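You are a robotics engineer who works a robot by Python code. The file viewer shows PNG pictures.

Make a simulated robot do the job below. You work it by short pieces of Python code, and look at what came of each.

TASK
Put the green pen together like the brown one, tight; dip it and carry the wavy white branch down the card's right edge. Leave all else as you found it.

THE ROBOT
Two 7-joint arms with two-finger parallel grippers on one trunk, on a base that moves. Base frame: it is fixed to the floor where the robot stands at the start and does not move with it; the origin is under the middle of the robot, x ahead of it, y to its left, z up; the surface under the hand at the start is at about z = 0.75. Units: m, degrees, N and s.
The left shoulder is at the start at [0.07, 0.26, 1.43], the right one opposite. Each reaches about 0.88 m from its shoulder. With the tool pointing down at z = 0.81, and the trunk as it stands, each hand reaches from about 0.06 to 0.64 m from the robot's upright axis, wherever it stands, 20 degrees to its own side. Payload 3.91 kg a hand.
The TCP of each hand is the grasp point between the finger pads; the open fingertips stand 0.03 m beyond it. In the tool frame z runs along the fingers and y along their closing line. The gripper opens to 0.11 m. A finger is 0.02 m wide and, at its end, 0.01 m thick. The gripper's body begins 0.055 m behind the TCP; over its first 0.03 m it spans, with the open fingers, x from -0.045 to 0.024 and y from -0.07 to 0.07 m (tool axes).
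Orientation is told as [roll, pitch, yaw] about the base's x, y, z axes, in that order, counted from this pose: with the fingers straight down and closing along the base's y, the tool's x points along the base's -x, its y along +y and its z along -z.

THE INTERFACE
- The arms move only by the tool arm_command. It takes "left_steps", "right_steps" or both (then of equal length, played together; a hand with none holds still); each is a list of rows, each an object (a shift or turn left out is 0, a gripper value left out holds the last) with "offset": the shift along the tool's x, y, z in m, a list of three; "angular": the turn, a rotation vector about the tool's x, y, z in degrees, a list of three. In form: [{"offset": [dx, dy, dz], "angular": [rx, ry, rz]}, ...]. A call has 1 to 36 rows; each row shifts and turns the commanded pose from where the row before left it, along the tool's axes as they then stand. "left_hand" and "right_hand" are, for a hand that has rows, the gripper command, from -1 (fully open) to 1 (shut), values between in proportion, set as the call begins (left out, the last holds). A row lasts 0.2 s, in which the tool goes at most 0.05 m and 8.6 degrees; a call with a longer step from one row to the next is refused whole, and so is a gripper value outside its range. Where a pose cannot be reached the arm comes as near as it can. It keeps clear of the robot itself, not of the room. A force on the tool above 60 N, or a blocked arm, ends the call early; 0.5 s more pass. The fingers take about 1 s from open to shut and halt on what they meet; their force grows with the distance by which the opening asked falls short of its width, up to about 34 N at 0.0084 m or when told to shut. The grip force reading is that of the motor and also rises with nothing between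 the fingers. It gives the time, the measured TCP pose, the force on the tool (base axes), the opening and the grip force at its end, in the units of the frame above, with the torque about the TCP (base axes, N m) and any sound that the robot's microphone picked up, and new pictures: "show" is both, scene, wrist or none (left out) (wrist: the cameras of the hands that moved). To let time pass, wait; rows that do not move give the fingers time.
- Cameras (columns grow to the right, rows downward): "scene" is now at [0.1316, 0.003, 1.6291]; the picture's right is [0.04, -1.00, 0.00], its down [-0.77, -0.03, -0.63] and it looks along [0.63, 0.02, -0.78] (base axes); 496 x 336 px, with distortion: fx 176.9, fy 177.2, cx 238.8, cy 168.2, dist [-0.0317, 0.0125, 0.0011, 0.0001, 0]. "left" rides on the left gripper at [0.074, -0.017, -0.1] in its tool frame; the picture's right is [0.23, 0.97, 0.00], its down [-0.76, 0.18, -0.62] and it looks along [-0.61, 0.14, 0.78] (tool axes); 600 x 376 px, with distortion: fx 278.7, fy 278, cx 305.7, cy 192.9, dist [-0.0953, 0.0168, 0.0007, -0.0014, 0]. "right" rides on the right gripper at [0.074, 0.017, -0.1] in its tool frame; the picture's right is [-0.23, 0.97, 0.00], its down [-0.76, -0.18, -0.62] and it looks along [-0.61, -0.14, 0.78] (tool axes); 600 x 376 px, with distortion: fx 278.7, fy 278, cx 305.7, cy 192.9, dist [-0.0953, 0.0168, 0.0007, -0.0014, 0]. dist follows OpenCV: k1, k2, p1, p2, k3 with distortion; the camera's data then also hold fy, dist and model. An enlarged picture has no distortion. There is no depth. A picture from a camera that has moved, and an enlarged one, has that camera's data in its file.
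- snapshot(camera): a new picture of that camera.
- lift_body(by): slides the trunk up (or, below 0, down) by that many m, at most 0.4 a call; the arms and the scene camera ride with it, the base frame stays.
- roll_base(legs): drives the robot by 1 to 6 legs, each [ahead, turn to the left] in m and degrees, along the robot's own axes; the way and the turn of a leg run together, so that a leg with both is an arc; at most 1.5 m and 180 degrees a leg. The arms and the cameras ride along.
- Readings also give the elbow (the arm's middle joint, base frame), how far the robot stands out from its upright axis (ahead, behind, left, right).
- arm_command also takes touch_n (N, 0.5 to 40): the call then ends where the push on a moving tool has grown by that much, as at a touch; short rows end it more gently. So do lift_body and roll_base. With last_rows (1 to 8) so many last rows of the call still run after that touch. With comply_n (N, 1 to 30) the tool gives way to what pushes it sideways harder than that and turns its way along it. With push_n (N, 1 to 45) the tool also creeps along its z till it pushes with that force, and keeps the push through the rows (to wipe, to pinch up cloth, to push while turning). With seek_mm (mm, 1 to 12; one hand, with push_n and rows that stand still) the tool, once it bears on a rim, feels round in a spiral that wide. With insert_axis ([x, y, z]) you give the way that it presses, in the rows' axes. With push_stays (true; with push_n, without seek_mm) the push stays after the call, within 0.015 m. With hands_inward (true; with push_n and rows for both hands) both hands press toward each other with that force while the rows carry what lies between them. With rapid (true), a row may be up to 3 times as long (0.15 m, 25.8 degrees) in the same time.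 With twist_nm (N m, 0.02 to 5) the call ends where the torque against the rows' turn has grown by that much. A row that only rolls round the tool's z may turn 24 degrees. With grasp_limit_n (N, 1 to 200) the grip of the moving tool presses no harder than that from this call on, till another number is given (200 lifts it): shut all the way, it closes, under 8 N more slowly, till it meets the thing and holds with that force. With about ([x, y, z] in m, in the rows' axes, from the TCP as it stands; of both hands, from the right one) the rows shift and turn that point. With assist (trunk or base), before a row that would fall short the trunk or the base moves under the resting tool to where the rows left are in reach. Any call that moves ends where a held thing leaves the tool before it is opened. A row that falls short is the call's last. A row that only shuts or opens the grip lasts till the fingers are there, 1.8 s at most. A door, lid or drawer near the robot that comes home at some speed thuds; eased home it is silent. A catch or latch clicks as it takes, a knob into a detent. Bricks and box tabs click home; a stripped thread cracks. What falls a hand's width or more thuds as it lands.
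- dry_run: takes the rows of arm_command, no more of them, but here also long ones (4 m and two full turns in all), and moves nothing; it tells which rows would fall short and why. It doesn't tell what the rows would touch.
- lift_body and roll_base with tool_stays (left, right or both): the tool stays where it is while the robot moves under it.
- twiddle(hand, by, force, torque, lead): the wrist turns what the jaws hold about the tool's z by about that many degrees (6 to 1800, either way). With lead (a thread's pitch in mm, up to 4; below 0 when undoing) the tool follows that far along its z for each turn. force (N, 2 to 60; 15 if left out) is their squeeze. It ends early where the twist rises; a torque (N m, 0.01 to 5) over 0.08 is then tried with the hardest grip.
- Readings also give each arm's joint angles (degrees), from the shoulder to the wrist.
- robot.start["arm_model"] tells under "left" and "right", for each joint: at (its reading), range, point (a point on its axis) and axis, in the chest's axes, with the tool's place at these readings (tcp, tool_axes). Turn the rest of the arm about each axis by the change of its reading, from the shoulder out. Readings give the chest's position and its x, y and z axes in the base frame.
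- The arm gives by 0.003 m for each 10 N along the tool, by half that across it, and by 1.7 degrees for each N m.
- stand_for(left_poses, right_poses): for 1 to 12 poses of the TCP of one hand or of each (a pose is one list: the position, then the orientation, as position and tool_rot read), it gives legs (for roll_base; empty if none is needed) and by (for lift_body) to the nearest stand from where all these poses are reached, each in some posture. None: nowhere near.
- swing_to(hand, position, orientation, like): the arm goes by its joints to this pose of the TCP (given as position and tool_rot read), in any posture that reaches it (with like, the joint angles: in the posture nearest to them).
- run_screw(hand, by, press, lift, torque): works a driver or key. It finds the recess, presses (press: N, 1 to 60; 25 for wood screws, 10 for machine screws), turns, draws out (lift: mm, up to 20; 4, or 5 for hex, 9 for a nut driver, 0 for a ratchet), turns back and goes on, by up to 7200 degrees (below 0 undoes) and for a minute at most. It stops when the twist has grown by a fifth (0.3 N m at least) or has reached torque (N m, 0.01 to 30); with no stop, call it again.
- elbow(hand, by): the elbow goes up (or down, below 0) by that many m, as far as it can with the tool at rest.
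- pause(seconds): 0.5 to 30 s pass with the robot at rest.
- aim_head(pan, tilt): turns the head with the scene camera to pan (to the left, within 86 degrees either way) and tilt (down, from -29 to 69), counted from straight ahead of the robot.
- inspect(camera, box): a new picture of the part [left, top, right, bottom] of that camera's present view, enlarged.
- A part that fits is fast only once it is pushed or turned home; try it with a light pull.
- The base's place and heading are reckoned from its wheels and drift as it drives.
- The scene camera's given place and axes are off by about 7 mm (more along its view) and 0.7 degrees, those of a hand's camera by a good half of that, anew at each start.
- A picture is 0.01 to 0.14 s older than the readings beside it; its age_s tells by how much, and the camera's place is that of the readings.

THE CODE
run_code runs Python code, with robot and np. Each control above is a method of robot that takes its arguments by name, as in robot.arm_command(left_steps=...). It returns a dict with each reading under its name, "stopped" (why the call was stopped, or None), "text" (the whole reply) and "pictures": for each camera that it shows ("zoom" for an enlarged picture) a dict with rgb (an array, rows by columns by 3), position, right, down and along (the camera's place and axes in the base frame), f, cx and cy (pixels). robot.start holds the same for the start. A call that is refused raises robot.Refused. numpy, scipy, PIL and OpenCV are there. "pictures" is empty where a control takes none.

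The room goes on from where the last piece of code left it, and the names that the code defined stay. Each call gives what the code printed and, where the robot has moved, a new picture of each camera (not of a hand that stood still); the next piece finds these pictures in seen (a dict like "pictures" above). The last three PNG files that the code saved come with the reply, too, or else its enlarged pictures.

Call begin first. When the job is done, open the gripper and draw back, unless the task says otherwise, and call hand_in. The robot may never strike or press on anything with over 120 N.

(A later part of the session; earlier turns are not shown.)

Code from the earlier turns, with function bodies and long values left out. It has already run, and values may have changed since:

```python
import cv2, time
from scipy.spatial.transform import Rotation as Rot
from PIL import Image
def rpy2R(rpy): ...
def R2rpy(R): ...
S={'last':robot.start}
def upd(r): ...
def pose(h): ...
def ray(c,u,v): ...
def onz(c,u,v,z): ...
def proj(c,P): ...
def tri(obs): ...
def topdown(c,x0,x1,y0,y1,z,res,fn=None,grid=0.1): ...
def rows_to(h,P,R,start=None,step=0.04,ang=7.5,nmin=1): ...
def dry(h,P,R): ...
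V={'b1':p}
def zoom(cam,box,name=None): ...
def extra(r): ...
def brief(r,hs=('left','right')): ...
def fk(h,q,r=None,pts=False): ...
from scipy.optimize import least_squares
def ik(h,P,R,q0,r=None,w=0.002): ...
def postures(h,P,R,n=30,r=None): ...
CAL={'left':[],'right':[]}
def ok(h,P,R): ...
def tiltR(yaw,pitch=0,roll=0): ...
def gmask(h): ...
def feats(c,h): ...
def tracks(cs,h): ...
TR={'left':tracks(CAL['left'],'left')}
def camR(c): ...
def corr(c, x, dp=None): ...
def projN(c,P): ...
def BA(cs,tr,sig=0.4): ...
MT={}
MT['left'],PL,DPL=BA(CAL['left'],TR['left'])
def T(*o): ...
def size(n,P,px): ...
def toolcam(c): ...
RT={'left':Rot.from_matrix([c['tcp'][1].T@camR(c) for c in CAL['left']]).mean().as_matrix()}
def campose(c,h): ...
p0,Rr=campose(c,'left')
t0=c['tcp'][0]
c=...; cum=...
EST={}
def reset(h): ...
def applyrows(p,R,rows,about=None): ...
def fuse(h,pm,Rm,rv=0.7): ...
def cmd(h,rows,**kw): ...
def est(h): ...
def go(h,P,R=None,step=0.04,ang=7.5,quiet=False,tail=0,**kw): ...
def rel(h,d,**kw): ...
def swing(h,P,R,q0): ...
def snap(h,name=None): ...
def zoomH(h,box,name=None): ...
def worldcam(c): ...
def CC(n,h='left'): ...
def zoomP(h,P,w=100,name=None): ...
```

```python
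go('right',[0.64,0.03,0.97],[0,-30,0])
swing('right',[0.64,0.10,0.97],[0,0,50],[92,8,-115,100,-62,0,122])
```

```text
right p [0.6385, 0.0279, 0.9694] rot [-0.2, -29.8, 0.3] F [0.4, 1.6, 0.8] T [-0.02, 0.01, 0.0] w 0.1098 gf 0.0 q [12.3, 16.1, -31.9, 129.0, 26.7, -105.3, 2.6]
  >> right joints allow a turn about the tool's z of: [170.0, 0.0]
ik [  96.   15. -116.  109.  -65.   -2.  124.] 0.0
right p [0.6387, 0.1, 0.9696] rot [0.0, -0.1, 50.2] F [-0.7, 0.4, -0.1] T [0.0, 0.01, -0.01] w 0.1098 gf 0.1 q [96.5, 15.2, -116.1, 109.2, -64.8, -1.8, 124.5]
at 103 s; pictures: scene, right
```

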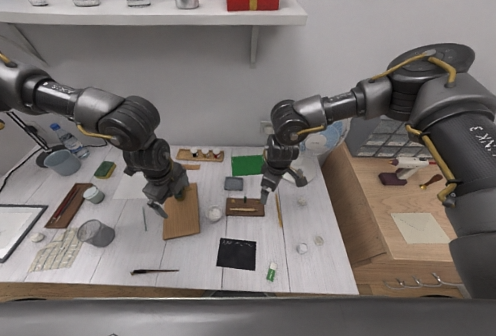

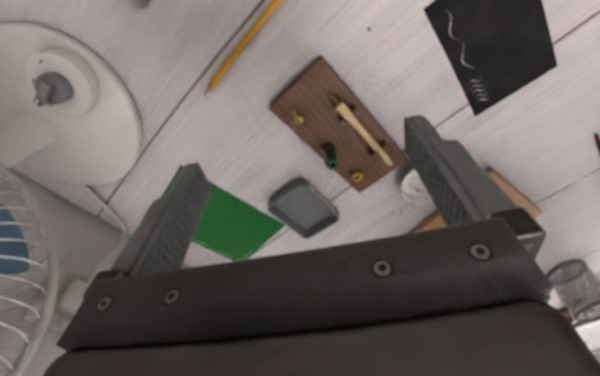

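```python
for P,a in [([0.67,0.15,0.88],(20,0,0)),([0.66,0.14,0.88],(45,-15,0)),([0.68,0.19,0.88],(75,0,0)),([0.68,0.13,0.88],(85,-20,0)),([0.68,0.16,0.89],(80,0,20)),([0.67,0.16,0.89],(80,0,-20)),([0.66,0.17,0.88],(120,15,0)),([0.67,0.17,0.88],(150,0,0)),([0.66,0.17,0.88],(200,0,0)),([0.66,0.16,0.92],(110,0,0))]:
    R=tiltR(*a)
    if ok('right',P,R):
        r=go('right',P,R,quiet=True);CAL['right'].append(snap('right'));print(P,a,r['right_position'],r['right_joint angles'],r['stopped'])
ims=[cv2.resize(c['rgb'],(300,188)) for c in CAL['right']]
while len(ims)%4: ims.append(np.zeros_like(ims[0]))
Image.fromarray(np.vstack([np.hstack(ims[i:i+4]) for i in range(0,len(ims),4)])).save('m.png')
RT['right']=Rot.from_matrix([c['tcp'][1].T@camR(c) for c in CAL['right']]).mean().as_matrix();print(RT['right'])
```

```text
[0.67, 0.15, 0.88] (20, 0, 0) [0.6718, 0.1488, 0.8802] [84.1, 5.7, -116.4, 88.6, -63.1, -5.1, 145.5] None
[0.66, 0.14, 0.88] (45, -15, 0) [0.66, 0.1396, 0.8797] [84.1, 15.6, -119.9, 103.2, -47.0, -20.6, 119.5] None
[0.68, 0.19, 0.88] (75, 0, 0) [0.6797, 0.1918, 0.8806] [88.0, -2.8, -124.3, 84.5, -55.7, 1.1, 95.6] None
[0.68, 0.13, 0.88] (85, -20, 0) [0.68, 0.1284, 0.8806] [85.6, 18.3, -124.8, 93.8, -35.1, 0.1, 71.1] None
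[0.68, 0.16, 0.89] (80, 0, 20) [0.6802, 0.1625, 0.89] [86.9, -3.3, -128.4, 68.0, -57.4, 30.2, 76.9] None
[0.67, 0.16, 0.89] (80, 0, -20) [0.6705, 0.1607, 0.8903] [88.0, -0.2, -126.1, 101.5, -59.7, -28.4, 103.5] None
[0.66, 0.17, 0.88] (120, 15, 0) [0.659, 0.1687, 0.8791] [86.0, -7.8, -125.9, 88.2, -67.4, -10.4, 60.2] None
[0.67, 0.17, 0.88] (150, 0, 0) [0.6708, 0.1692, 0.8803] [87.4, 0.7, -123.8, 88.2, -56.0, -1.7, 20.2] None
[0.66, 0.17, 0.88] (200, 0, 0) [0.6605, 0.17, 0.879] [89.4, 0.1, -126.4, 91.4, -53.6, -1.5, -26.4] None
[0.66, 0.16, 0.92] (110, 0, 0) [0.6583, 0.1594, 0.9214] [85.3, 6.9, -109.7, 94.9, -70.1, -6.6, 60.3] None
[[-0.2273 -0.7619 -0.6065]
 [ 0.9738 -0.1783 -0.141 ]
 [-0.0007 -0.6226  0.7825]]
at 119 s; pictures: scene, right, m.png
```

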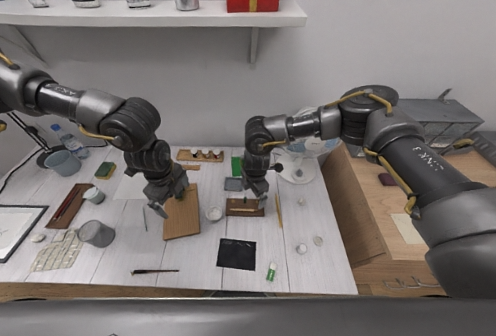

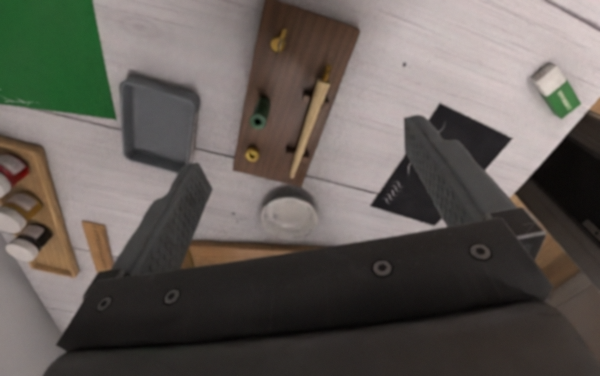

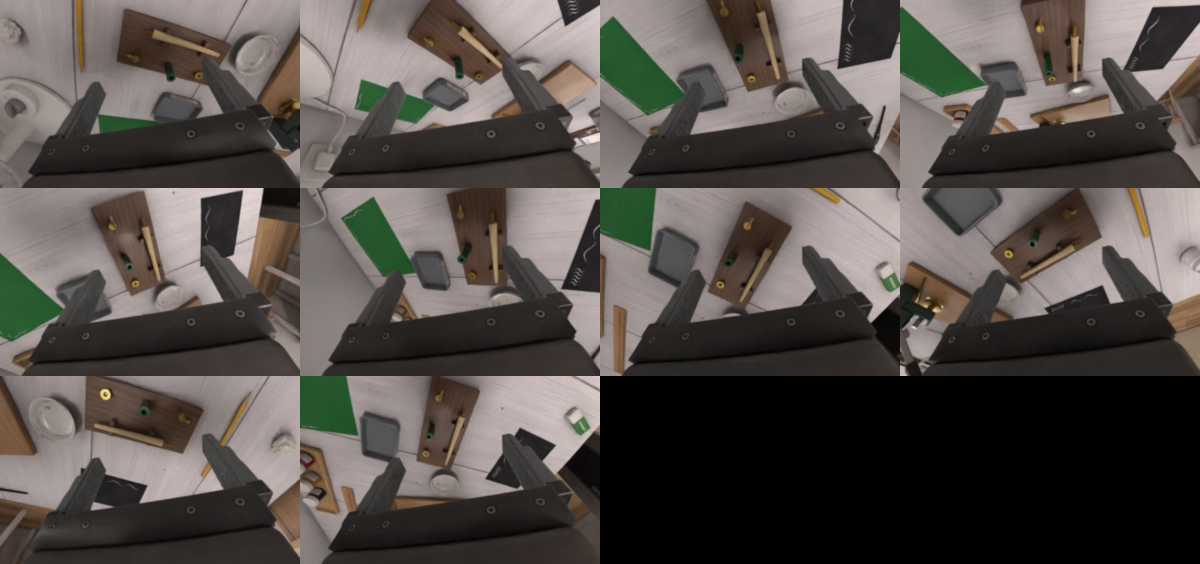

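```python
TR['right']=tracks(CAL['right'],'right');print(len(TR['right']),np.bincount([i for o in TR['right'] for i,_ in o]))
MT['right'],PR,DPR=BA(CAL['right'],TR['right'],sig=0.5)
print(np.sort(PR[:,2]).round(4))
out=[]
for box,s in (([130,150,250,225],-1),([365,105,485,180],1)):
    z=zoomH('right',box);tc=toolcam(z);im=z['rgb'].copy()
    for x in (-0.01,0,0.01):
        for zz in (0.03,0.02,0.01,0):
            u,v=proj(tc,[x,s*0.055,zz]);cv2.circle(im,(int(round(u)),int(round(v))),2,(255,0,0),-1)
    out.append(im)
Image.fromarray(np.hstack(out)).save('f.png')
```

```text
75 [19 26 43 32 29 32 19 22 16 35]
mount mm [ 4.1546 -1.9755  0.3546] deg [ 0.0282 -0.053   0.1028] sd [0.5926 0.8768 1.9965 1.6059 2.8612 3.3926] med res 0.23499235663990106
pose noise [0.6644 0.5766 0.617  0.602  0.8279 1.614 ]
[0.7435 0.748  0.7482 0.7483 0.749  0.7499 0.7502 0.7503 0.7506 0.7507
 0.751  0.751  0.7511 0.7512 0.7512 0.7514 0.7518 0.7518 0.752  0.7522
 0.7522 0.7526 0.7529 0.7531 0.7532 0.7535 0.7536 0.7538 0.7541 0.7544
 0.7544 0.7545 0.7548 0.7551 0.7552 0.7555 0.7556 0.7559 0.7563 0.7577
 0.7582 0.7586 0.7591 0.7595 0.7596 0.762  0.7621 0.766  0.767  0.7683
 0.7691 0.7707 0.7713 0.772  0.7721 0.7724 0.7727 0.7732 0.7737 0.777
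 0.778  0.7788 0.7797 0.7803 0.7804 0.7809 0.7812 0.7813 0.7814 0.7814
 0.7815 0.7822 0.7826 0.7838 0.803 ]
at 119 s; pictures: f.png
```

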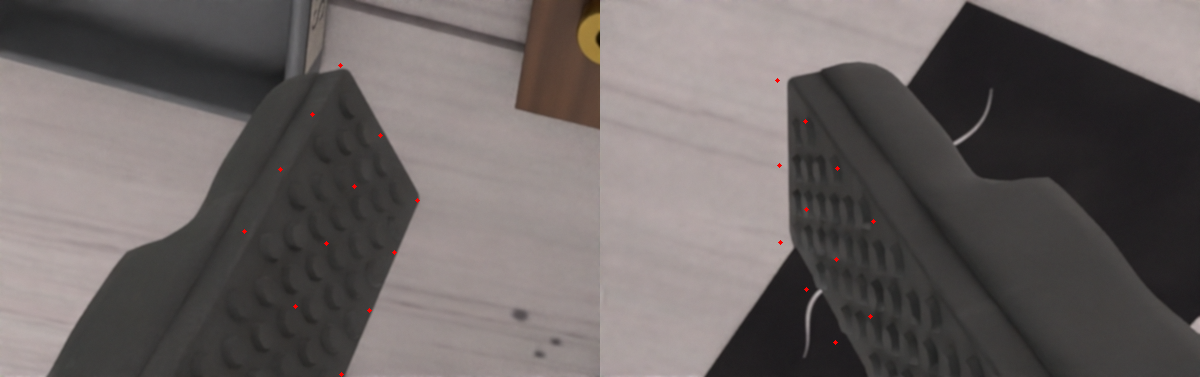

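```python
FZ={}
for h,box,s,uv in (('left',[130,105,250,180],-1,[(389,89),(389,245)]),('left',[365,150,485,225],1,[(222,72),(150,197)]),('right',[130,150,250,225],-1,[(346,68),(420,199)]),('right',[365,105,485,180],1,[(189,78),(190,235)])):
    FZ[(h,s)]=(zoomH(h,box),np.array(uv,float))
def BA2():
    hs=['left','right'];P0={'left':PL,'right':PR};off={};k=4
    for h in hs: off[h]=k;k+=6+6*len(CAL[h])+P0[h].size
    ob={h:[(np.array([k for k,o in enumerate(TR[h]) for j,_ in o if j==i],int),np.array([uv for o in TR[h] for j,uv in o if j==i]).reshape(-1,2)) for i in range(len(CAL[h]))] for h in hs}
    tab={h:np.abs(P0[h][:,2]-0.751)<0.004 for h in hs}
    def f(X):
        X=X*1e-3;res=[X[:3]/0.0007]
        for h in hs:
            n=len(CAL[h]);x=X[off[h]:off[h]+6+6*n+P0[h].size];P=P0[h]+x[6+6*n:].reshape(-1,3)
            for i in range(n):
                e=((projN(corr(CAL[h][i],x[:6],x[6+6*i:12+6*i]),P[ob[h][i][0]])-ob[h][i][1])/0.45)
                m=np.linalg.norm(e,axis=1,keepdims=True)+1e-9
                res.append((e/m*np.sqrt(4*np.log1p(m*m/4))).ravel())
            d=x[6:6+6*n].reshape(-1,6)
            e=(P[tab[h],2]-0.751-X[3])/0.0007
            res+=[(d[:,:3]/0.0006).ravel(),(d[:,3:]/0.0013).ravel(),x[:3]/0.004,x[3:6]/0.007,np.sign(e)*np.sqrt(np.log1p(e*e))]
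            MT[h]=x[:6]
            for s in (-1,1):
                z,uv=FZ[(h,s)]
                Q=np.array([[0.01+X[0],s*(0.055+X[1]),0.03+X[2]],[-0.01-X[0],s*(0.055+X[1]),0.03+X[2]]])
                res.append(((projN(toolcam(z),Q)-uv)/2.0).ravel())
        return np.concatenate(res)
    x0=np.zeros(k)
    for h,D in (('left',DPL),('right',DPR)): x0[off[h]:off[h]+6]=MT[h]*1e3;x0[off[h]+6:off[h]+6+D.size]=D.ravel()*1e3
    s=least_squares(f,x0,max_nfev=8);r=f(s.x);sd=np.sqrt(np.diag(np.linalg.inv(s.jac.T@s.jac)))
    print(s.x[:4],sd[:4],r[-8:])
    for h in hs: print(h,MT[h]*1e3,sd[off[h]:off[h]+6])
MT0={k:v.copy() for k,v in MT.items()}
t=time.time();BA2();print(time.time()-t)
```

```text
[-0.2681  0.9461 -0.3466  0.2   ] [0.108  0.3542 0.5247 0.8315] [-0.3639  0.2262 -0.4867 -0.3418 -0.6021  0.1636  0.1052  0.2944]
left [-3.3528 -2.3871 -3.368  -2.3284  3.9545  2.3369] [0.3236 0.4129 1.004  1.3198 1.81   1.5464]
right [ 3.333  -1.4086 -1.3843  0.3057 -0.8473  5.7189] [0.3614 0.414  0.9947 1.4033 2.0493 1.5802]
22.780316829681396
at 119 s; pictures: 231_zoom.png, 232_zoom.png, 233_zoom.png
```

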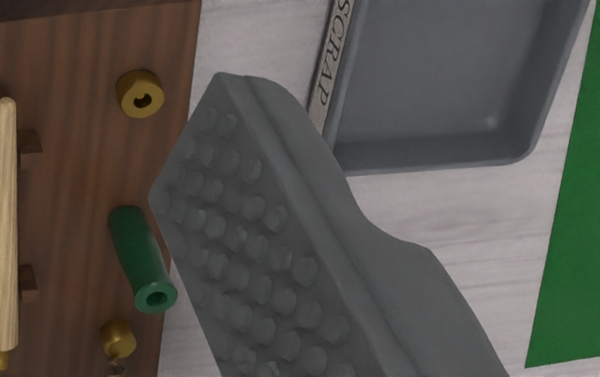

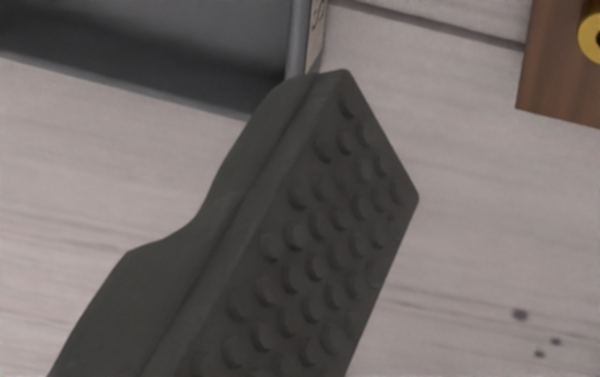

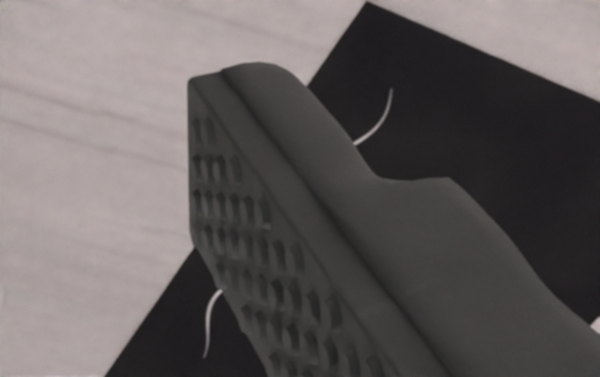

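```python
N0=np.array([0.684,0.128,0.78])
R=tiltR(15,-35,0)
P=np.array([0.665,0.12,0.85])
if ok('right',P,R):
    go('right',P,R);zoomP('right',N0,80,'n1');zoomP('right',[0.694,0.182,0.787],150,'g1')
```

```text
right p [0.6665, 0.1204, 0.8504] rot [0.2, -34.5, 14.9] F [0.8, 0.9, 0.0] T [-0.01, 0.0, -0.02] w 0.1098 gf 0.0 q [60.5, 27.9, -101.1, 108.5, -37.9, -56.9, 119.5]
  >> right joints allow a turn about the tool's z of: [190.0, -320.0]
at 122 s; pictures: scene, right, 237_zoom.png, 239_zoom.png
```

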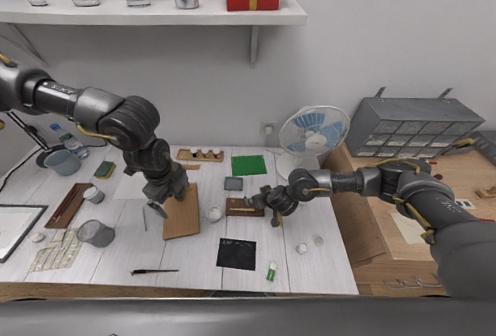

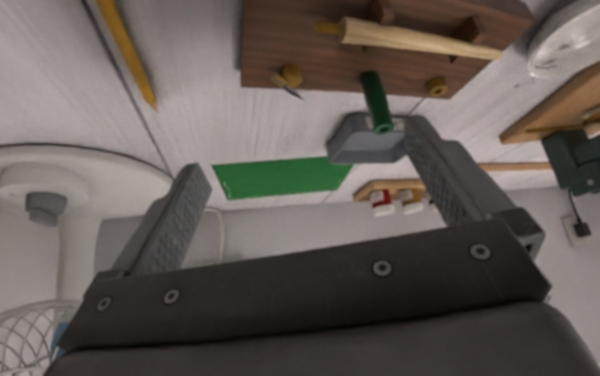

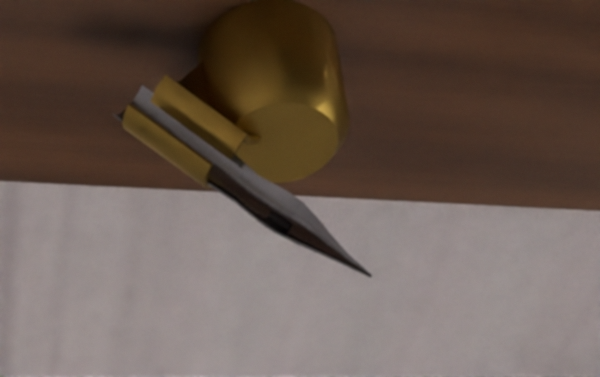

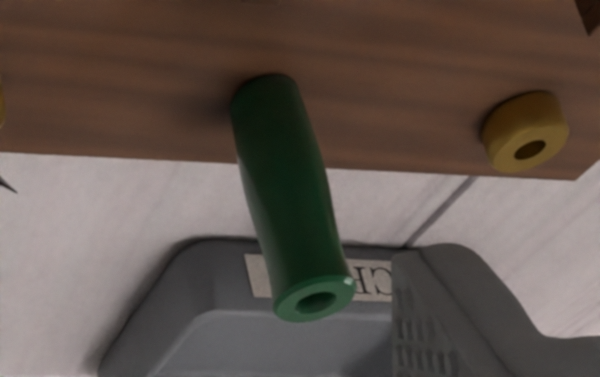

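```python
go('right',[0.68,0.13,0.88],tiltR(90,0,0),quiet=True)
R=tiltR(170,-15,0);P=np.array([0.69,0.13,0.86])
if ok('right',P,R):
    go('right',P,R);zoomP('right',N0,80,'n2');zoomP('right',[0.694,0.182,0.787],150,'g2')
```

```text
right p [0.6886, 0.1301, 0.8605] rot [0.0, -14.9, 170.0] F [0.2, -0.7, -0.2] T [0.01, 0.0, 0.04] w 0.1098 gf 0.1 q [84.5, 1.0, -126.6, 69.3, -57.7, 21.4, -16.2]
  >> right joints allow a turn about the tool's z of: [200.0, -170.0]
at 128 s; pictures: scene, right, 245_zoom.png, 247_zoom.png
```

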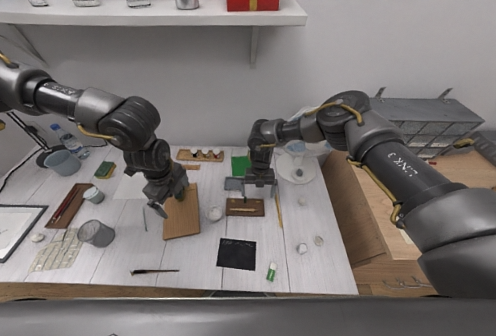

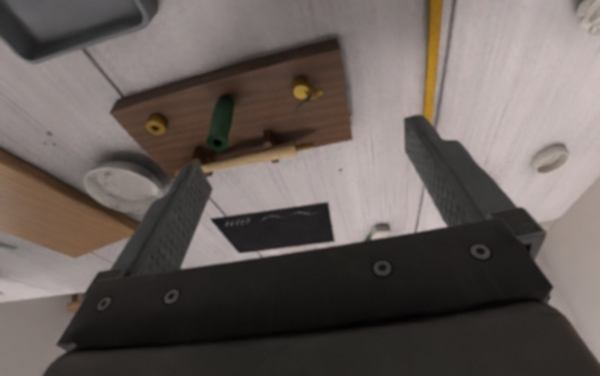

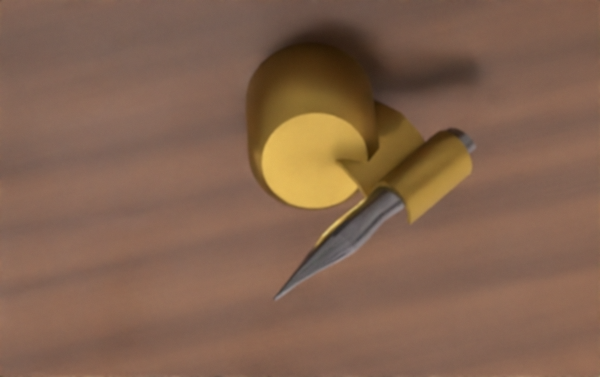

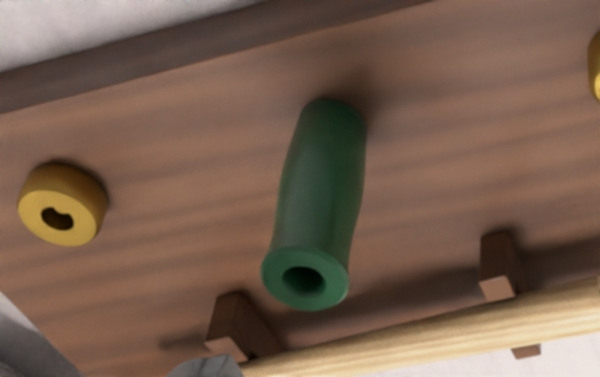

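```python
print('nib tip',T(('n1',372,275),('n2',275,300)),T(('n1',372,275),('n2',275,300),('t3n',294,195)))
print('nib heel',T(('n1',130,100),('n2',464,139)))
print('nose top',T(('n1',288,141),('n2',313,161)),T(('n1',288,141),('n2',313,161),('t3n',274,173),('t4n',280,210)))
print('grip top',T(('g1',315,300),('g2',305,279)),T(('g1',315,300),('g2',305,279),('t3g',302.5,263),('t4g',316,298)))
print('ring top',T(('g1',530,149),('g2',58,218)),T(('g1',530,149),('g2',58,218),('t3r',275,217),('t4r',297,287)))
for n,a,b in (('studtip',(101,229),(453,280)),('shoulder',(144,224.5),(422,261)),('tail',(524,186),(114,75))): print(n,T(('s1',*a),('s2',*b)))
print('corner',T(('t3',278,163),('t4',362.5,199.5)))
def circ(c,C,r,n=np.array([0,0,1.]),k=48):
    a=np.cross(n,[1,0,0]) if abs(n[0])<0.9 else np.cross(n,[0,1,0]);a/=np.linalg.norm(a);b=np.cross(n,a)
    t=np.linspace(0,2*np.pi,k,endpoint=False)[:,None];return projN(c,np.array(C)+r*(np.cos(t)*a+np.sin(t)*b))
def dots(im,uv,col=(255,0,0)):
    for u,v in np.array(uv).reshape(-1,2): cv2.circle(im,(int(round(u*8)),int(round(v*8))),6,col,-1,cv2.LINE_AA,3)
NT=T(('n1',288,141),('n2',313,161))[0];GT=T(('g1',315,300),('g2',305,279))[0];RTp=T(('g1',530,149),('g2',58,218))[0]
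o=[]
for n in ('n1','n2','g1','g2'):
    im=V[n]['rgb'].copy();c=CC(n)
    dots(im,circ(c,NT,0.0047));dots(im,circ(c,[*NT[:2],0.766],0.006),(0,255,255))
    dots(im,circ(c,GT,0.0067));dots(im,circ(c,[*GT[:2],0.766],0.006),(0,255,255))
    dots(im,circ(c,RTp,0.0065));dots(im,circ(c,[*RTp[:2],0.766],0.0065),(0,255,255));o.append(im)
Image.fromarray(np.vstack([np.hstack(o[:2]),np.hstack(o[2:])])).save('o.png')
```

```text
nib tip (array([0.6816, 0.1323, 0.7906]), array([0.18, 0.18])) (array([0.6818, 0.1328, 0.7901]), array([0.4 , 0.73, 0.96]))
nib heel (array([0.6789, 0.1142, 0.7743]), array([0.46, 0.46]))
nose top (array([0.6834, 0.1272, 0.7755]), array([0.36, 0.36])) (array([0.6838, 0.1275, 0.775 ]), array([0.2 , 0.88, 0.62, 0.54]))
grip top (array([0.693 , 0.181 , 0.8078]), array([0.25, 0.25])) (array([0.6932, 0.1816, 0.8073]), array([0.45, 0.73, 0.68, 0.4 ]))
ring top (array([0.7024, 0.2351, 0.7742]), array([0.19, 0.19])) (array([0.7026, 0.2357, 0.7738]), array([0.28, 0.53, 0.64, 0.49]))
studtip (array([0.6403, 0.1369, 0.7806]), array([0.56, 0.56]))
shoulder (array([0.6426, 0.1495, 0.7804]), array([0.62, 0.62]))
tail (array([0.6608, 0.2534, 0.7803]), array([0.48, 0.48]))
corner (array([0.6959, 0.0959, 0.7645]), array([0.59, 0.59]))
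at 128 s; pictures: o.png
```

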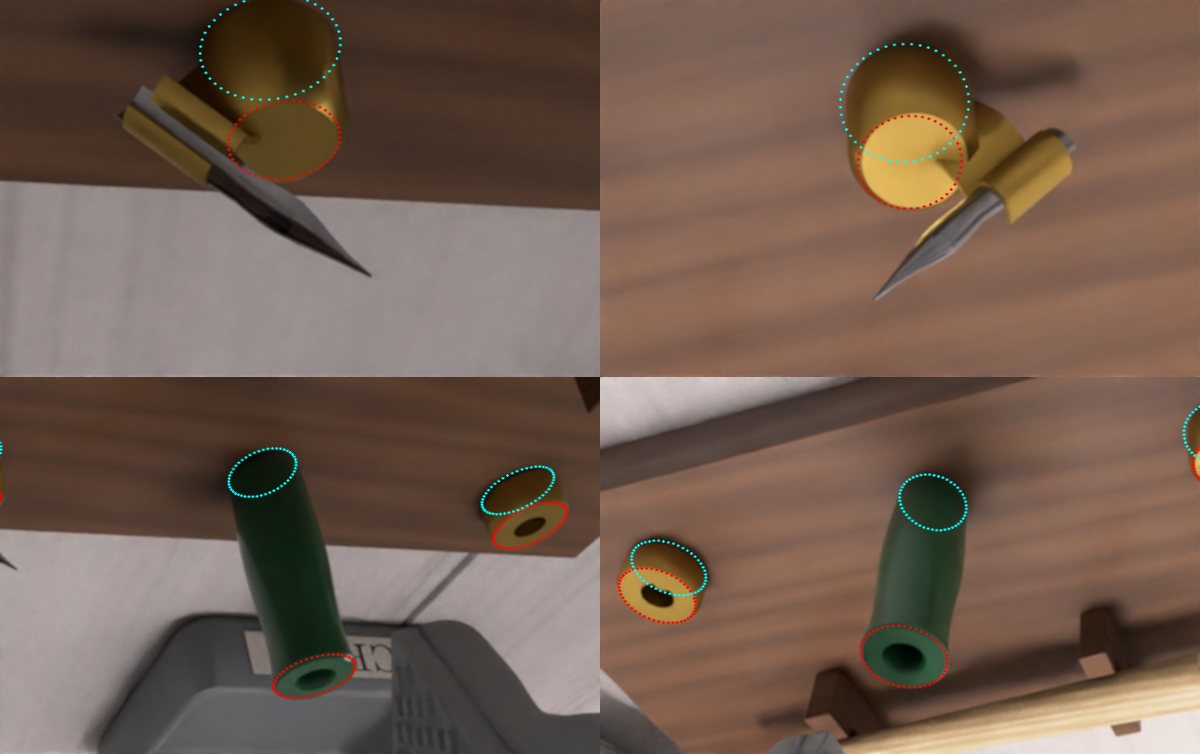

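```python
go('right',[0.60,0.05,0.93],tiltR(110,0,0),quiet=True)
z=zoom('scene',[215,90,365,190],'fan')
c=CAL['right'][0];c2=robot.start['pictures']['scene']
```

```text
at 130 s; pictures: scene, right, 250_zoom.png
```

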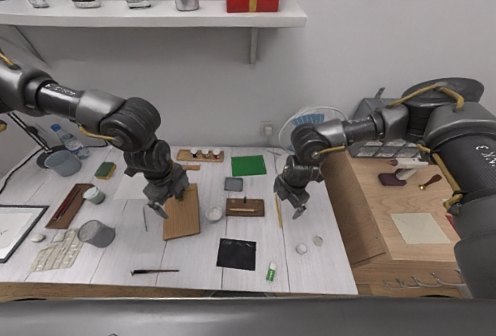

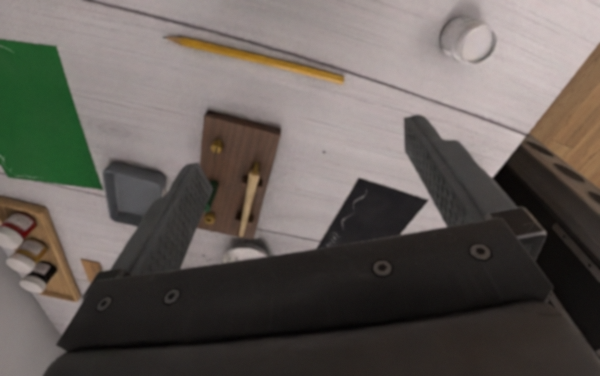

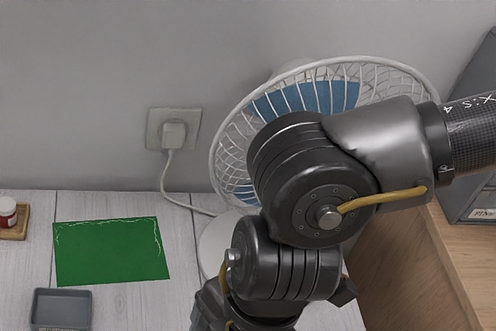

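```python
cs=seen['scene'];c2=robot.start['pictures']['scene']
H,e=tri([(cs,313,130),(c2,264,131)]);print('hub',H,e)
for uv in ((278,140),(349,122),(313,107),(305,155)):
    o,d=ray(cs,*uv);t=(H[0]+0.03-o[0])/d[0];print(o+t*d)
print('base',onz(cs,297,168,0.77),onz(cs,276,168,0.77))
I0=onz(worldcam(snap('right')),468,40,0.78);print(I0)
go('right',[0.52,0.02,0.87],tiltR(110,0,0));zoomP('right',I0,110,'i1')
go('right',[0.50,-0.02,0.87],tiltR(30,-15,0));zoomP('right',I0,110,'i2');
```

```text
hub [ 0.8295 -0.0963  1.0621] [0.0052547951174601246, 0.005254795117460095]
[0.8595 0.0241 0.9884]
[ 0.8595 -0.2676  1.0551]
[ 0.8595 -0.0813  1.1395]
[ 0.8595 -0.1325  0.871 ]
base [ 0.8599 -0.1192  0.77  ] [ 0.8745 -0.0082  0.77  ]
[ 0.4682 -0.0068  0.78  ]
right p [0.5194, 0.0203, 0.87] rot [0.0, 0.0, 109.8] F [0.4, 0.8, 0.2] T [-0.01, -0.03, 0.0] w 0.1098 gf 0.0 q [80.1, 29.5, -121.0, 123.5, -63.4, -26.4, 62.6]
  >> right joints allow a turn about the tool's z of: [110.0, -230.0]
right p [0.4989, -0.0219, 0.87] rot [0.2, -14.8, 29.8] F [-1.2, 0.5, 0.4] T [-0.01, -0.05, 0.03] w 0.1098 gf 0.1 q [72.8, 49.5, -118.3, 131.9, -48.2, -43.6, 119.4]
  >> right joints allow a turn about the tool's z of: [50.0, -290.0]
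at 134 s; pictures: scene, right, 255_zoom.png, 258_zoom.png
```

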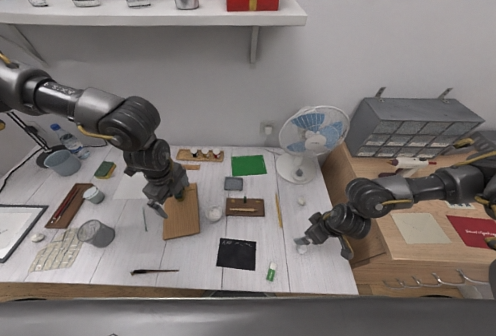

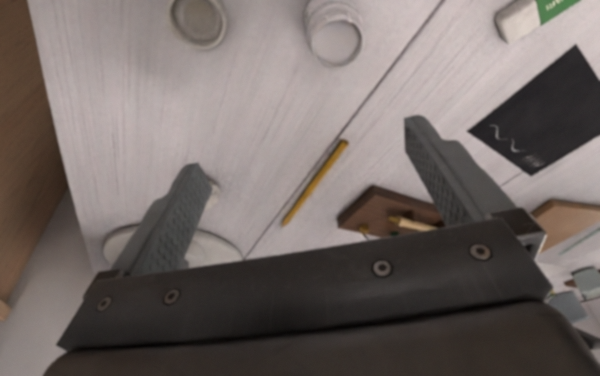

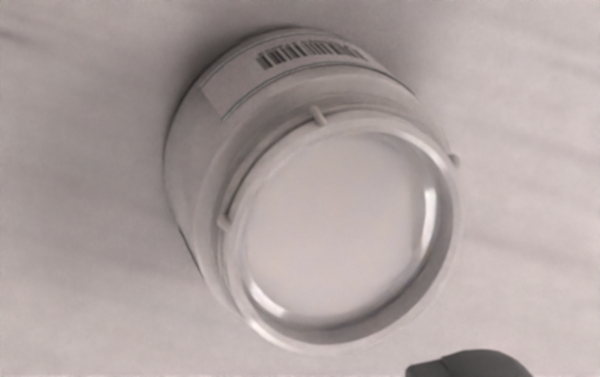

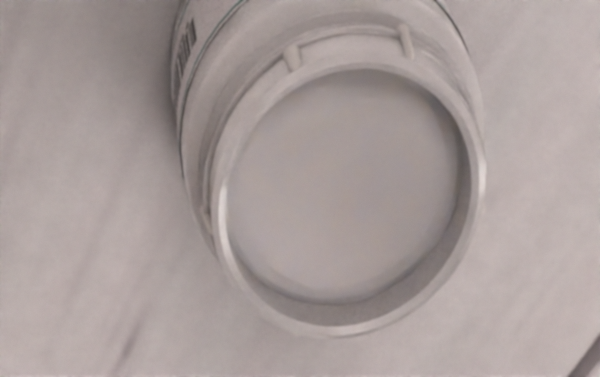

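```python
print(S['last']['right_elbow'])
def fitcirc(obs,x0):
    def f(x):
        r=[]
        for n,pts in obs:
            c=CC(n)
            for u,v in pts: r.append(np.linalg.norm(onz(c,u,v,x[2])[:2]-x[:2])-x[3])
        return np.array(r)*1000
    s=least_squares(f,x0);return s.x,np.abs(s.fun).max()
RIM,e=fitcirc([('i1',[(240,240),(251,197),(300,148),(360,130),(410,142),(447,185),(452,225),(430,285),(380,330),(320,343),(270,325),(245,285)]),('i2',[(225,205),(243,135),(300,83),(360,68),(420,85),(462,130),(471,185),(450,255),(400,305),(335,324),(270,302),(233,250)])],[0.468,-0.005,0.785,0.014]);print(RIM,e)
# ink line on the far wall
for n,pts in (('i1',[(437,215),(415,280),(370,315),(320,328)]),('i2',[(459,185),(440,240),(390,285),(335,303),(275,290)])):
    c=CC(n);zs=[]
    for u,v in pts:
        Z=np.arange(RIM[2],0.76,-0.0001);d=[np.linalg.norm(onz(c,u,v,z)[:2]-RIM[:2]) for z in Z];zs.append(Z[np.argmax(np.array(d)>RIM[3])])
    print(np.round(zs,4))
def RzRx(yaw,tool): return Rot.from_euler('z',yaw,degrees=True).as_matrix()@tool
def Rax(z,x):
    z=np.array(z,float);z/=np.linalg.norm(z);x=np.array(x,float);x-=z*(x@z);x/=np.linalg.norm(x);return np.stack([x,np.cross(z,x),z],1)
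for nm,P,R in (('pick',[0.65,0.19,0.80],tiltR(80)),('hold-y',[0.62,0.17,0.87],Rax([0.17,-1,0],[0,0,1])),('hold-45',[0.62,0.17,0.87],Rax([0.7,-1,0],[0,0,1])),('hold-camdown',[0.62,0.17,0.89],Rax([0.4,-1,0],[0,0,-1]))):
    print(nm)
    for q in postures('left',P,R,8): print(q.round(0),fk('left',q,pts=True)[2][3].round(2))
```

```text
[0.4497, -0.29, 1.2137]
[ 0.4631 -0.0046  0.7915  0.0135] 0.5642679348284493
[0.7855 0.7869 0.786  0.7854]
[0.7872 0.7878 0.7869 0.7869 0.7866]
pick
[ 26. -20. -48.  59.  82. -98.  57.] [0.46 0.36 1.01]
[ 26. -20. -48.  59.  82. -98.  57.] [0.46 0.36 1.01]
[  22.  -17.  -18.   68.  -60. -100.  170.] [0.45 0.39 0.99]
[  24.  -15.  -49.   68.   60. -100.   78.] [0.45 0.38 0.99]
[ 21. -13. -45.  73.  38. -99.  96.] [0.44 0.4  0.98]
hold-y
[  5. -15.  14.  72. -82. -14. 162.] [0.35 0.43 0.94]
[  4. -10.   5.  74. -75.  -7. 166.] [0.35 0.46 0.94]
[  4.  -6.  -2.  76. -70.  -2. 169.] [0.36 0.48 0.94]
[  28.   23.  -81.   85.    7.   19. -146.] [0.49 0.63 0.99]
[  31.   23.  -87.   85.   12.   19. -143.] [0.5  0.63 1.  ]
hold-45
[-11. -21.   7.  87. -55.  -7. 155.] [0.25 0.4  0.95]
[-10.  -5. -18.  90. -30.   3. 170.] [0.27 0.49 0.93]
[   5.   14.  -58.   92.   11.    6. -167.] [0.36 0.59 0.94]
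[  29.   18. -102.   88.   48.   -4. -145.] [0.49 0.59 0.98]
[  27.   18.  -99.   89.   46.   -2. -147.] [0.48 0.6  0.98]
hold-camdown
[ -4. -20.  14.  86. -72. -14. -17.] [0.3  0.41 0.95]
[ -3.  -1. -16.  91. -45.   0.  -3.] [0.31 0.51 0.93]
[ -2.   2. -21.  91. -39.   2.  -0.] [0.32 0.53 0.93]
[  8.  16. -50.  93. -10.   7.  16.] [0.38 0.6  0.95]
[  9.  18. -53.  93.  -7.   7.  17.] [0.39 0.61 0.95]
at 134 s; pictures: none, as the robot has not moved
```

```python
go('right',[0.54,-0.03,0.93],tiltR(60,0,0),quiet=True)
SH=np.array([0.6426,0.1493,0.7804]);SD=np.array([0.1726,0.985,0]);SD/=np.linalg.norm(SD)
G=SH+SD*0.040
RL=Rax([0,0,-1],-SD);print(R2rpy(RL),G)
def gv(w): return 1-w/0.055
go('left',[0.62,0.30,0.98],tiltR(-200),quiet=True,grip=gv(0.022))
if ok('left',[G[0],G[1],0.86],RL):
    go('left',[G[0],G[1],0.92],RL,quiet=True);go('left',[G[0],G[1],0.85],RL)
    zoomP('left',G,200,'s3')
print(ok('left',[G[0],G[1],0.799],RL))
```

```text
[ 0.      0.     80.0611] [0.6495 0.1887 0.7804]
left p [0.6511, 0.1891, 0.8486] rot [0.1, 0.1, 80.0] F [-0.2, 0.1, 0.6] T [-0.02, 0.02, 0.01] w 0.0224 gf 0.0 q [82.5, -10.6, -123.4, 77.8, -57.2, -0.7, -92.0]
  >> left joints allow a turn about the tool's z of: [90.0, -280.0]
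True
at 142 s; pictures: scene, right, left, 266_zoom.png
```

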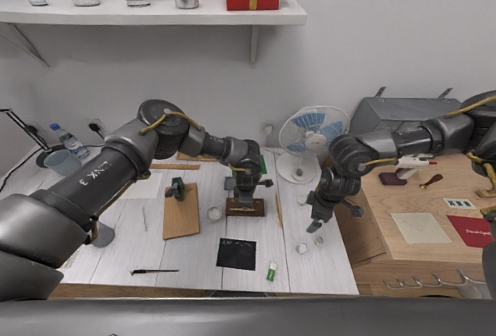

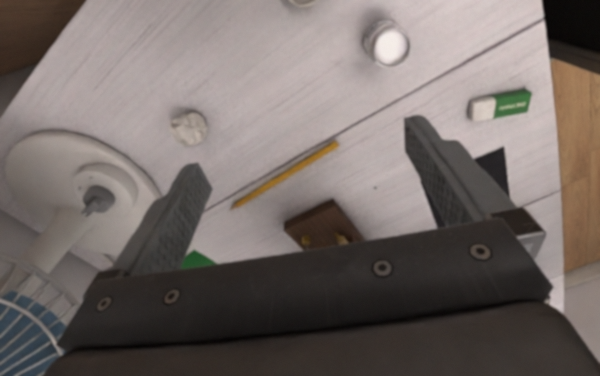

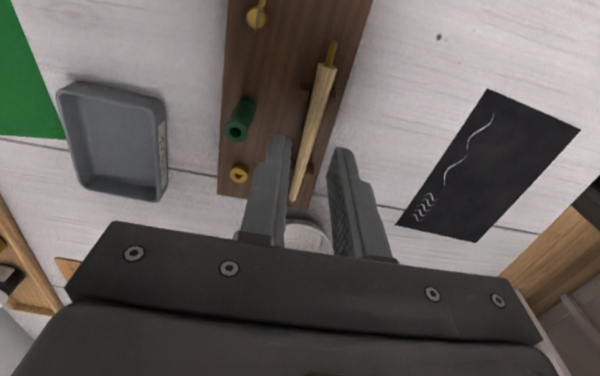

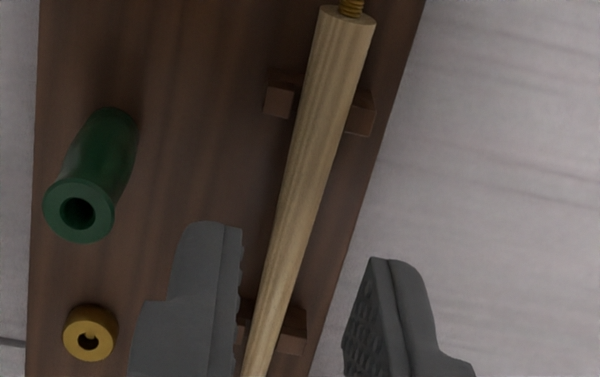

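```python
c=CC('s3');print(proj(c,SH),proj(c,SH+SD*0.04),proj(c,SH+SD*0.08),proj(c,GT),proj(c,RTp),est('left')[0])
go('left',[G[0],G[1],0.815],RL,step=0.02,quiet=True)
r=go('left',[G[0],G[1],0.799],RL,step=0.005,touch_n=4)
z=zoomP('left',G,160,'s4');c=CC('s4');im=z['rgb'].copy()
dots(im,projN(c,np.array([SH+SD*t for t in np.arange(0,0.1,0.005)])));Image.fromarray(im).save('o.png')
```

```text
[346.3644   9.6581] [297.8492 195.0819] [260.7322 336.9417] [ 77.3031 208.3813] [ 86.9506 338.0499] [0.6507 0.1894 0.8492]
left p [0.6489, 0.1865, 0.8] rot [-0.1, 0.1, 80.1] F [-0.3, 0.1, 0.2] T [0.01, 0.02, 0.01] w 0.0224 gf 0.0 q [73.3, -10.7, -120.4, 68.2, -58.9, -5.8, -100.5]
  >> left joints allow a turn about the tool's z of: [90.0, -290.0]
at 144 s; pictures: scene, left, o.png
```

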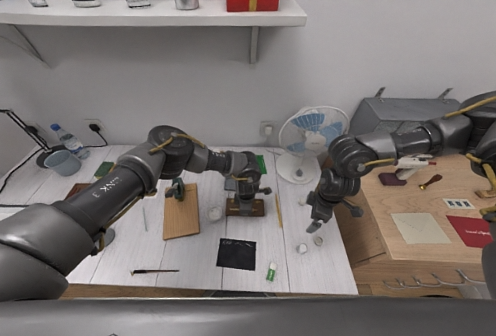

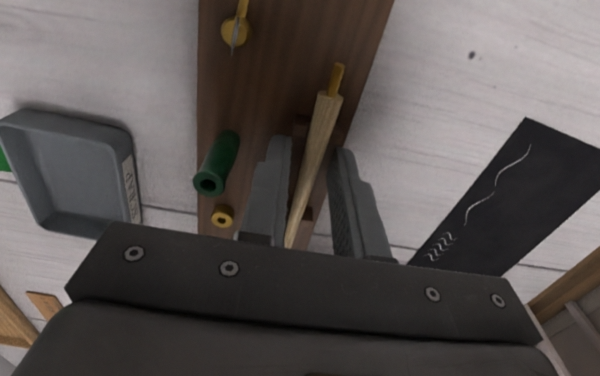

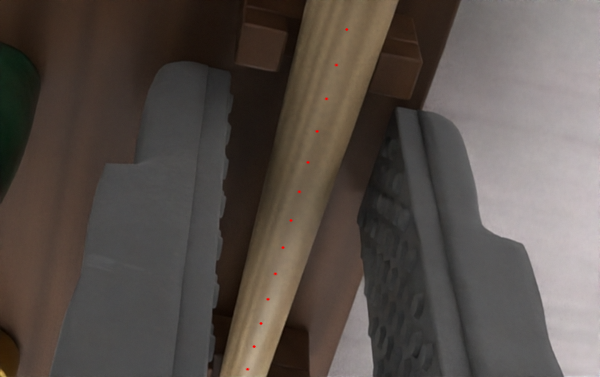

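```python
Z=[{'offset':[0,0,0]}]
r=cmd('left',Z*5,grip=1);brief(r,['left'])
r=rel('left',[0,0,0.012],step=0.004)
r=rel('left',[0,0,0.05],step=0.02)
zoomH('left',[220,40,420,250],'s5');
```

```text
left p [0.6491, 0.1864, 0.7998] rot [-0.1, 0.1, 80.1] F [0.0, 0.3, 0.8] T [-0.01, 0.03, 0.02] w 0.0084 gf 34.2 q [73.3, -10.8, -120.5, 68.1, -58.9, -5.8, -100.6]
  >> left joints allow a turn about the tool's z of: [90.0, -290.0]
left p [0.6493, 0.188, 0.8112] rot [-0.1, 0.2, 80.1] F [-0.3, 0.7, -1.5] T [0.01, 0.0, -0.03] w 0.0084 gf 34.1 q [74.6, -10.2, -119.5, 70.3, -59.9, -5.9, -99.3]
  >> left joints allow a turn about the tool's z of: [90.0, -290.0]
left p [0.6494, 0.1869, 0.8632] rot [-0.1, 0.1, 80.1] F [0.2, -0.2, 0.4] T [0.0, -0.02, 0.0] w 0.0084 gf 34.2 q [80.0, -8.6, -115.6, 77.9, -64.5, -4.8, -94.7]
  >> left joints allow a turn about the tool's z of: [90.0, -270.0]
at 148 s; pictures: scene, left, 277_zoom.png
```

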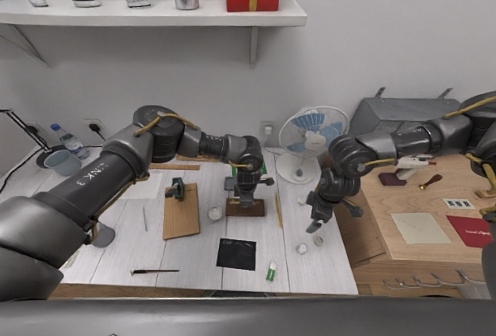

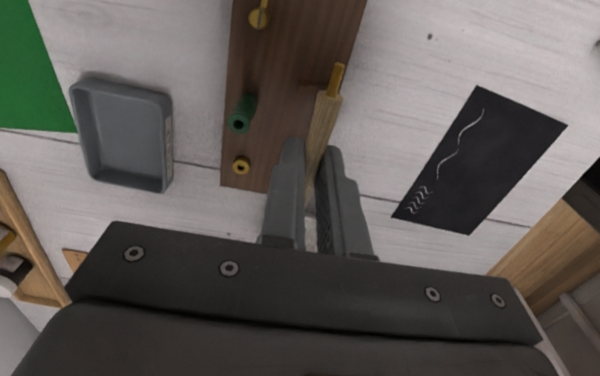

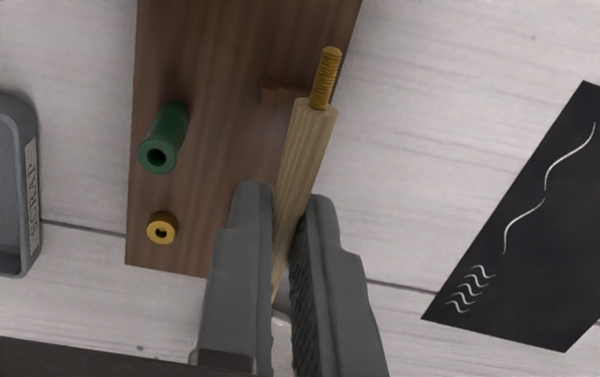

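```python
go('left',[0.60,0.20,0.93],RL,quiet=True)
for zx in (0.0,0.2,0.4):
    RH=Rax([zx,-1,0],[0,0,1]);print(zx,ok('left',[0.575,0.17,0.88],RH))
    q,e=ik('left',np.array([0.575,0.17,0.865]),RH,[45,25,-110,90,30,10,-130]);print(q.round(0),e,[p.round(2) for p in fk('left',q,pts=True)[2][3:]])
```

```text
0.0 True
[  43.   21. -113.   83.   30.   22. -132.] 0.0003384506357433104 [array([0.55, 0.61, 1.04]), array([0.55, 0.43, 0.88]), array([0.57, 0.36, 0.87]), array([0.57, 0.31, 0.87])]
0.2 True
[  38.   22. -111.   87.   36.   12. -137.] 0.00020224034321992407 [array([0.53, 0.61, 1.02]), array([0.51, 0.43, 0.88]), array([0.54, 0.36, 0.87]), array([0.55, 0.3 , 0.87])]
0.4 True
[  32.   21. -108.   89.   43.    4. -142.] 0.00037182998540437215 [array([0.5 , 0.61, 1.  ]), array([0.47, 0.42, 0.87]), array([0.5 , 0.35, 0.87]), array([0.52, 0.3 , 0.87])]
at 149 s; pictures: scene, left
```

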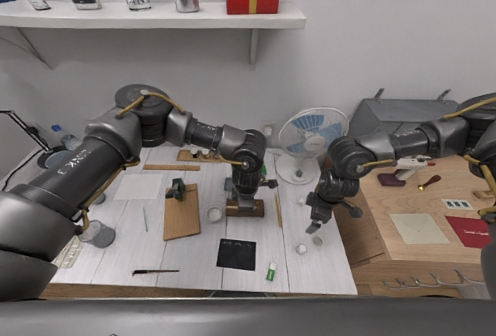

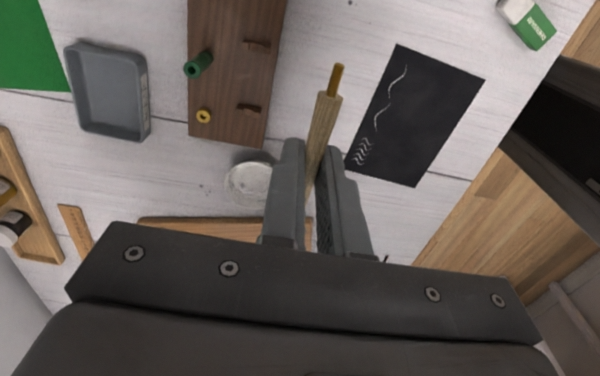

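```python
RH=Rax([0.25,-1,0],[0,0,1])
r=go('left',[0.57,0.17,0.92],RH,ang=6);print(r['left_elbow'],[p.round(2) for p in fk('left',r['left_joint angles'],pts=True)[2][3:]])
```

```text
left p [0.5685, 0.1711, 0.9182] rot [-71.2, 89.9, 32.9] F [0.6, -0.4, 0.3] T [0.0, 0.02, -0.02] w 0.0084 gf 33.7 q [33.1, 26.5, -98.5, 101.4, 26.2, 3.4, -145.7]
  >> left joints allow a turn about the tool's z of: [30.0, -340.0]
[0.5103, 0.6449, 1.0163] [array([0.51, 0.65, 1.02]), array([0.5 , 0.43, 0.92]), array([0.52, 0.36, 0.92]), array([0.54, 0.3 , 0.92])]
at 153 s; pictures: scene, left
```

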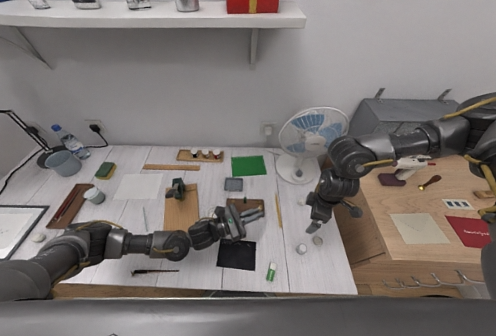

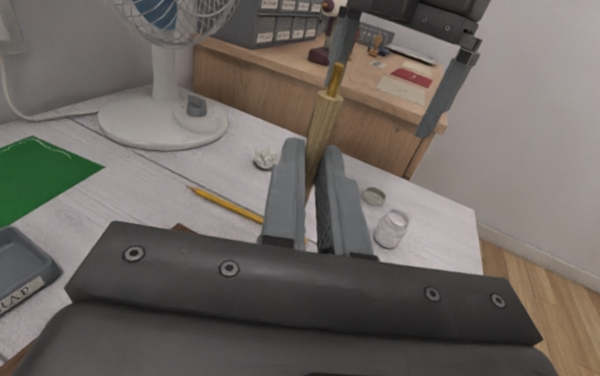

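```python
go('left',[0.555,0.17,0.87],RH)
RING=np.array([0.7026,0.2355,0.774])
RR=tiltR(80)
go('right',[0.68,0.10,0.95],RR,quiet=True,grip=gv(0.024))
if ok('right',[RING[0],RING[1],0.90],RR):
    go('right',[RING[0],RING[1],0.90],RR,quiet=True)
    go('right',[RING[0],RING[1],0.85],RR);print(ok('right',[RING[0],RING[1],0.798],RR))
    z=zoomP('right',RING,110,'r1');print(proj(CC('r1'),RING))
```

```text
left p [0.5568, 0.17, 0.8702] rot [-61.4, 89.9, 42.6] F [0.1, 0.2, -0.2] T [-0.01, -0.02, 0.02] w 0.0084 gf 34.0 q [28.9, 23.7, -98.9, 92.2, 27.9, 10.2, -146.2]
  >> left joints allow a turn about the tool's z of: [40.0, -360.0]
right p [0.7044, 0.2343, 0.8501] rot [0.2, 0.1, 80.1] F [0.1, 1.1, -0.5] T [-0.02, 0.02, -0.01] w 0.0243 gf 0.0 q [79.5, -9.7, -119.3, 65.5, -60.9, 1.5, 80.5]
  >> right joints allow a turn about the tool's z of: [110.0, -270.0]
True
[300.6796 192.7456]
at 159 s; pictures: scene, right, left, 293_zoom.png
```

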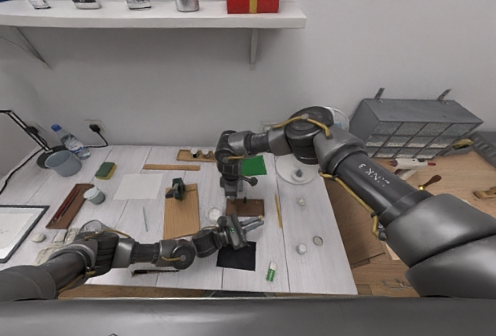

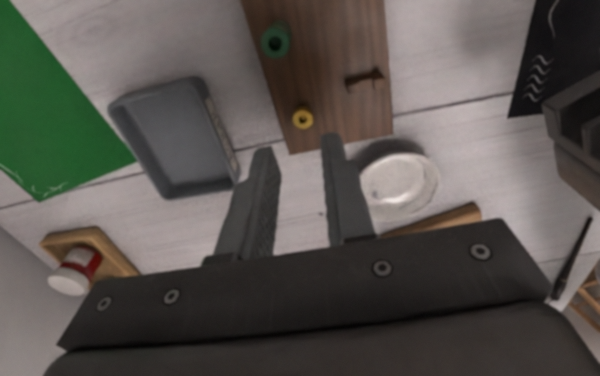

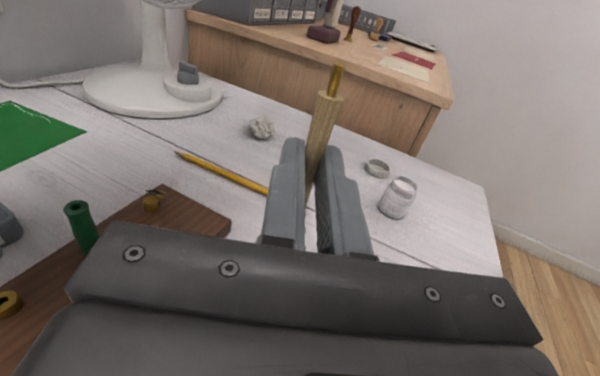

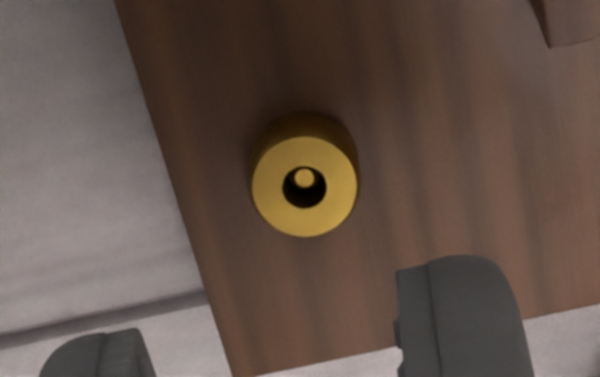

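```python
go('right',[RING[0],RING[1],0.815],RR,step=0.02,quiet=True)
r=go('right',[RING[0],RING[1],0.7985],RR,step=0.005,touch_n=3)
z=zoomP('right',RING,110,'r2');c=CC('r2');im=z['rgb'].copy()
dots(im,circ(c,RING,0.0065));p,R=est('right');dots(im,circ(c,[p[0],p[1],0.774],0.0027),(0,255,255));Image.fromarray(im).save('o.png');print(p)
```

```text
right p [0.703, 0.2356, 0.799] rot [-0.1, 0.1, 80.1] F [1.2, -0.3, 0.2] T [0.0, -0.01, -0.01] w 0.0243 gf 0.1 q [73.1, -12.3, -122.5, 56.1, -57.2, 1.1, 75.9]
  >> right joints allow a turn about the tool's z of: [160.0, -260.0]
[0.7028 0.2357 0.7988]
at 161 s; pictures: scene, right, o.png
```

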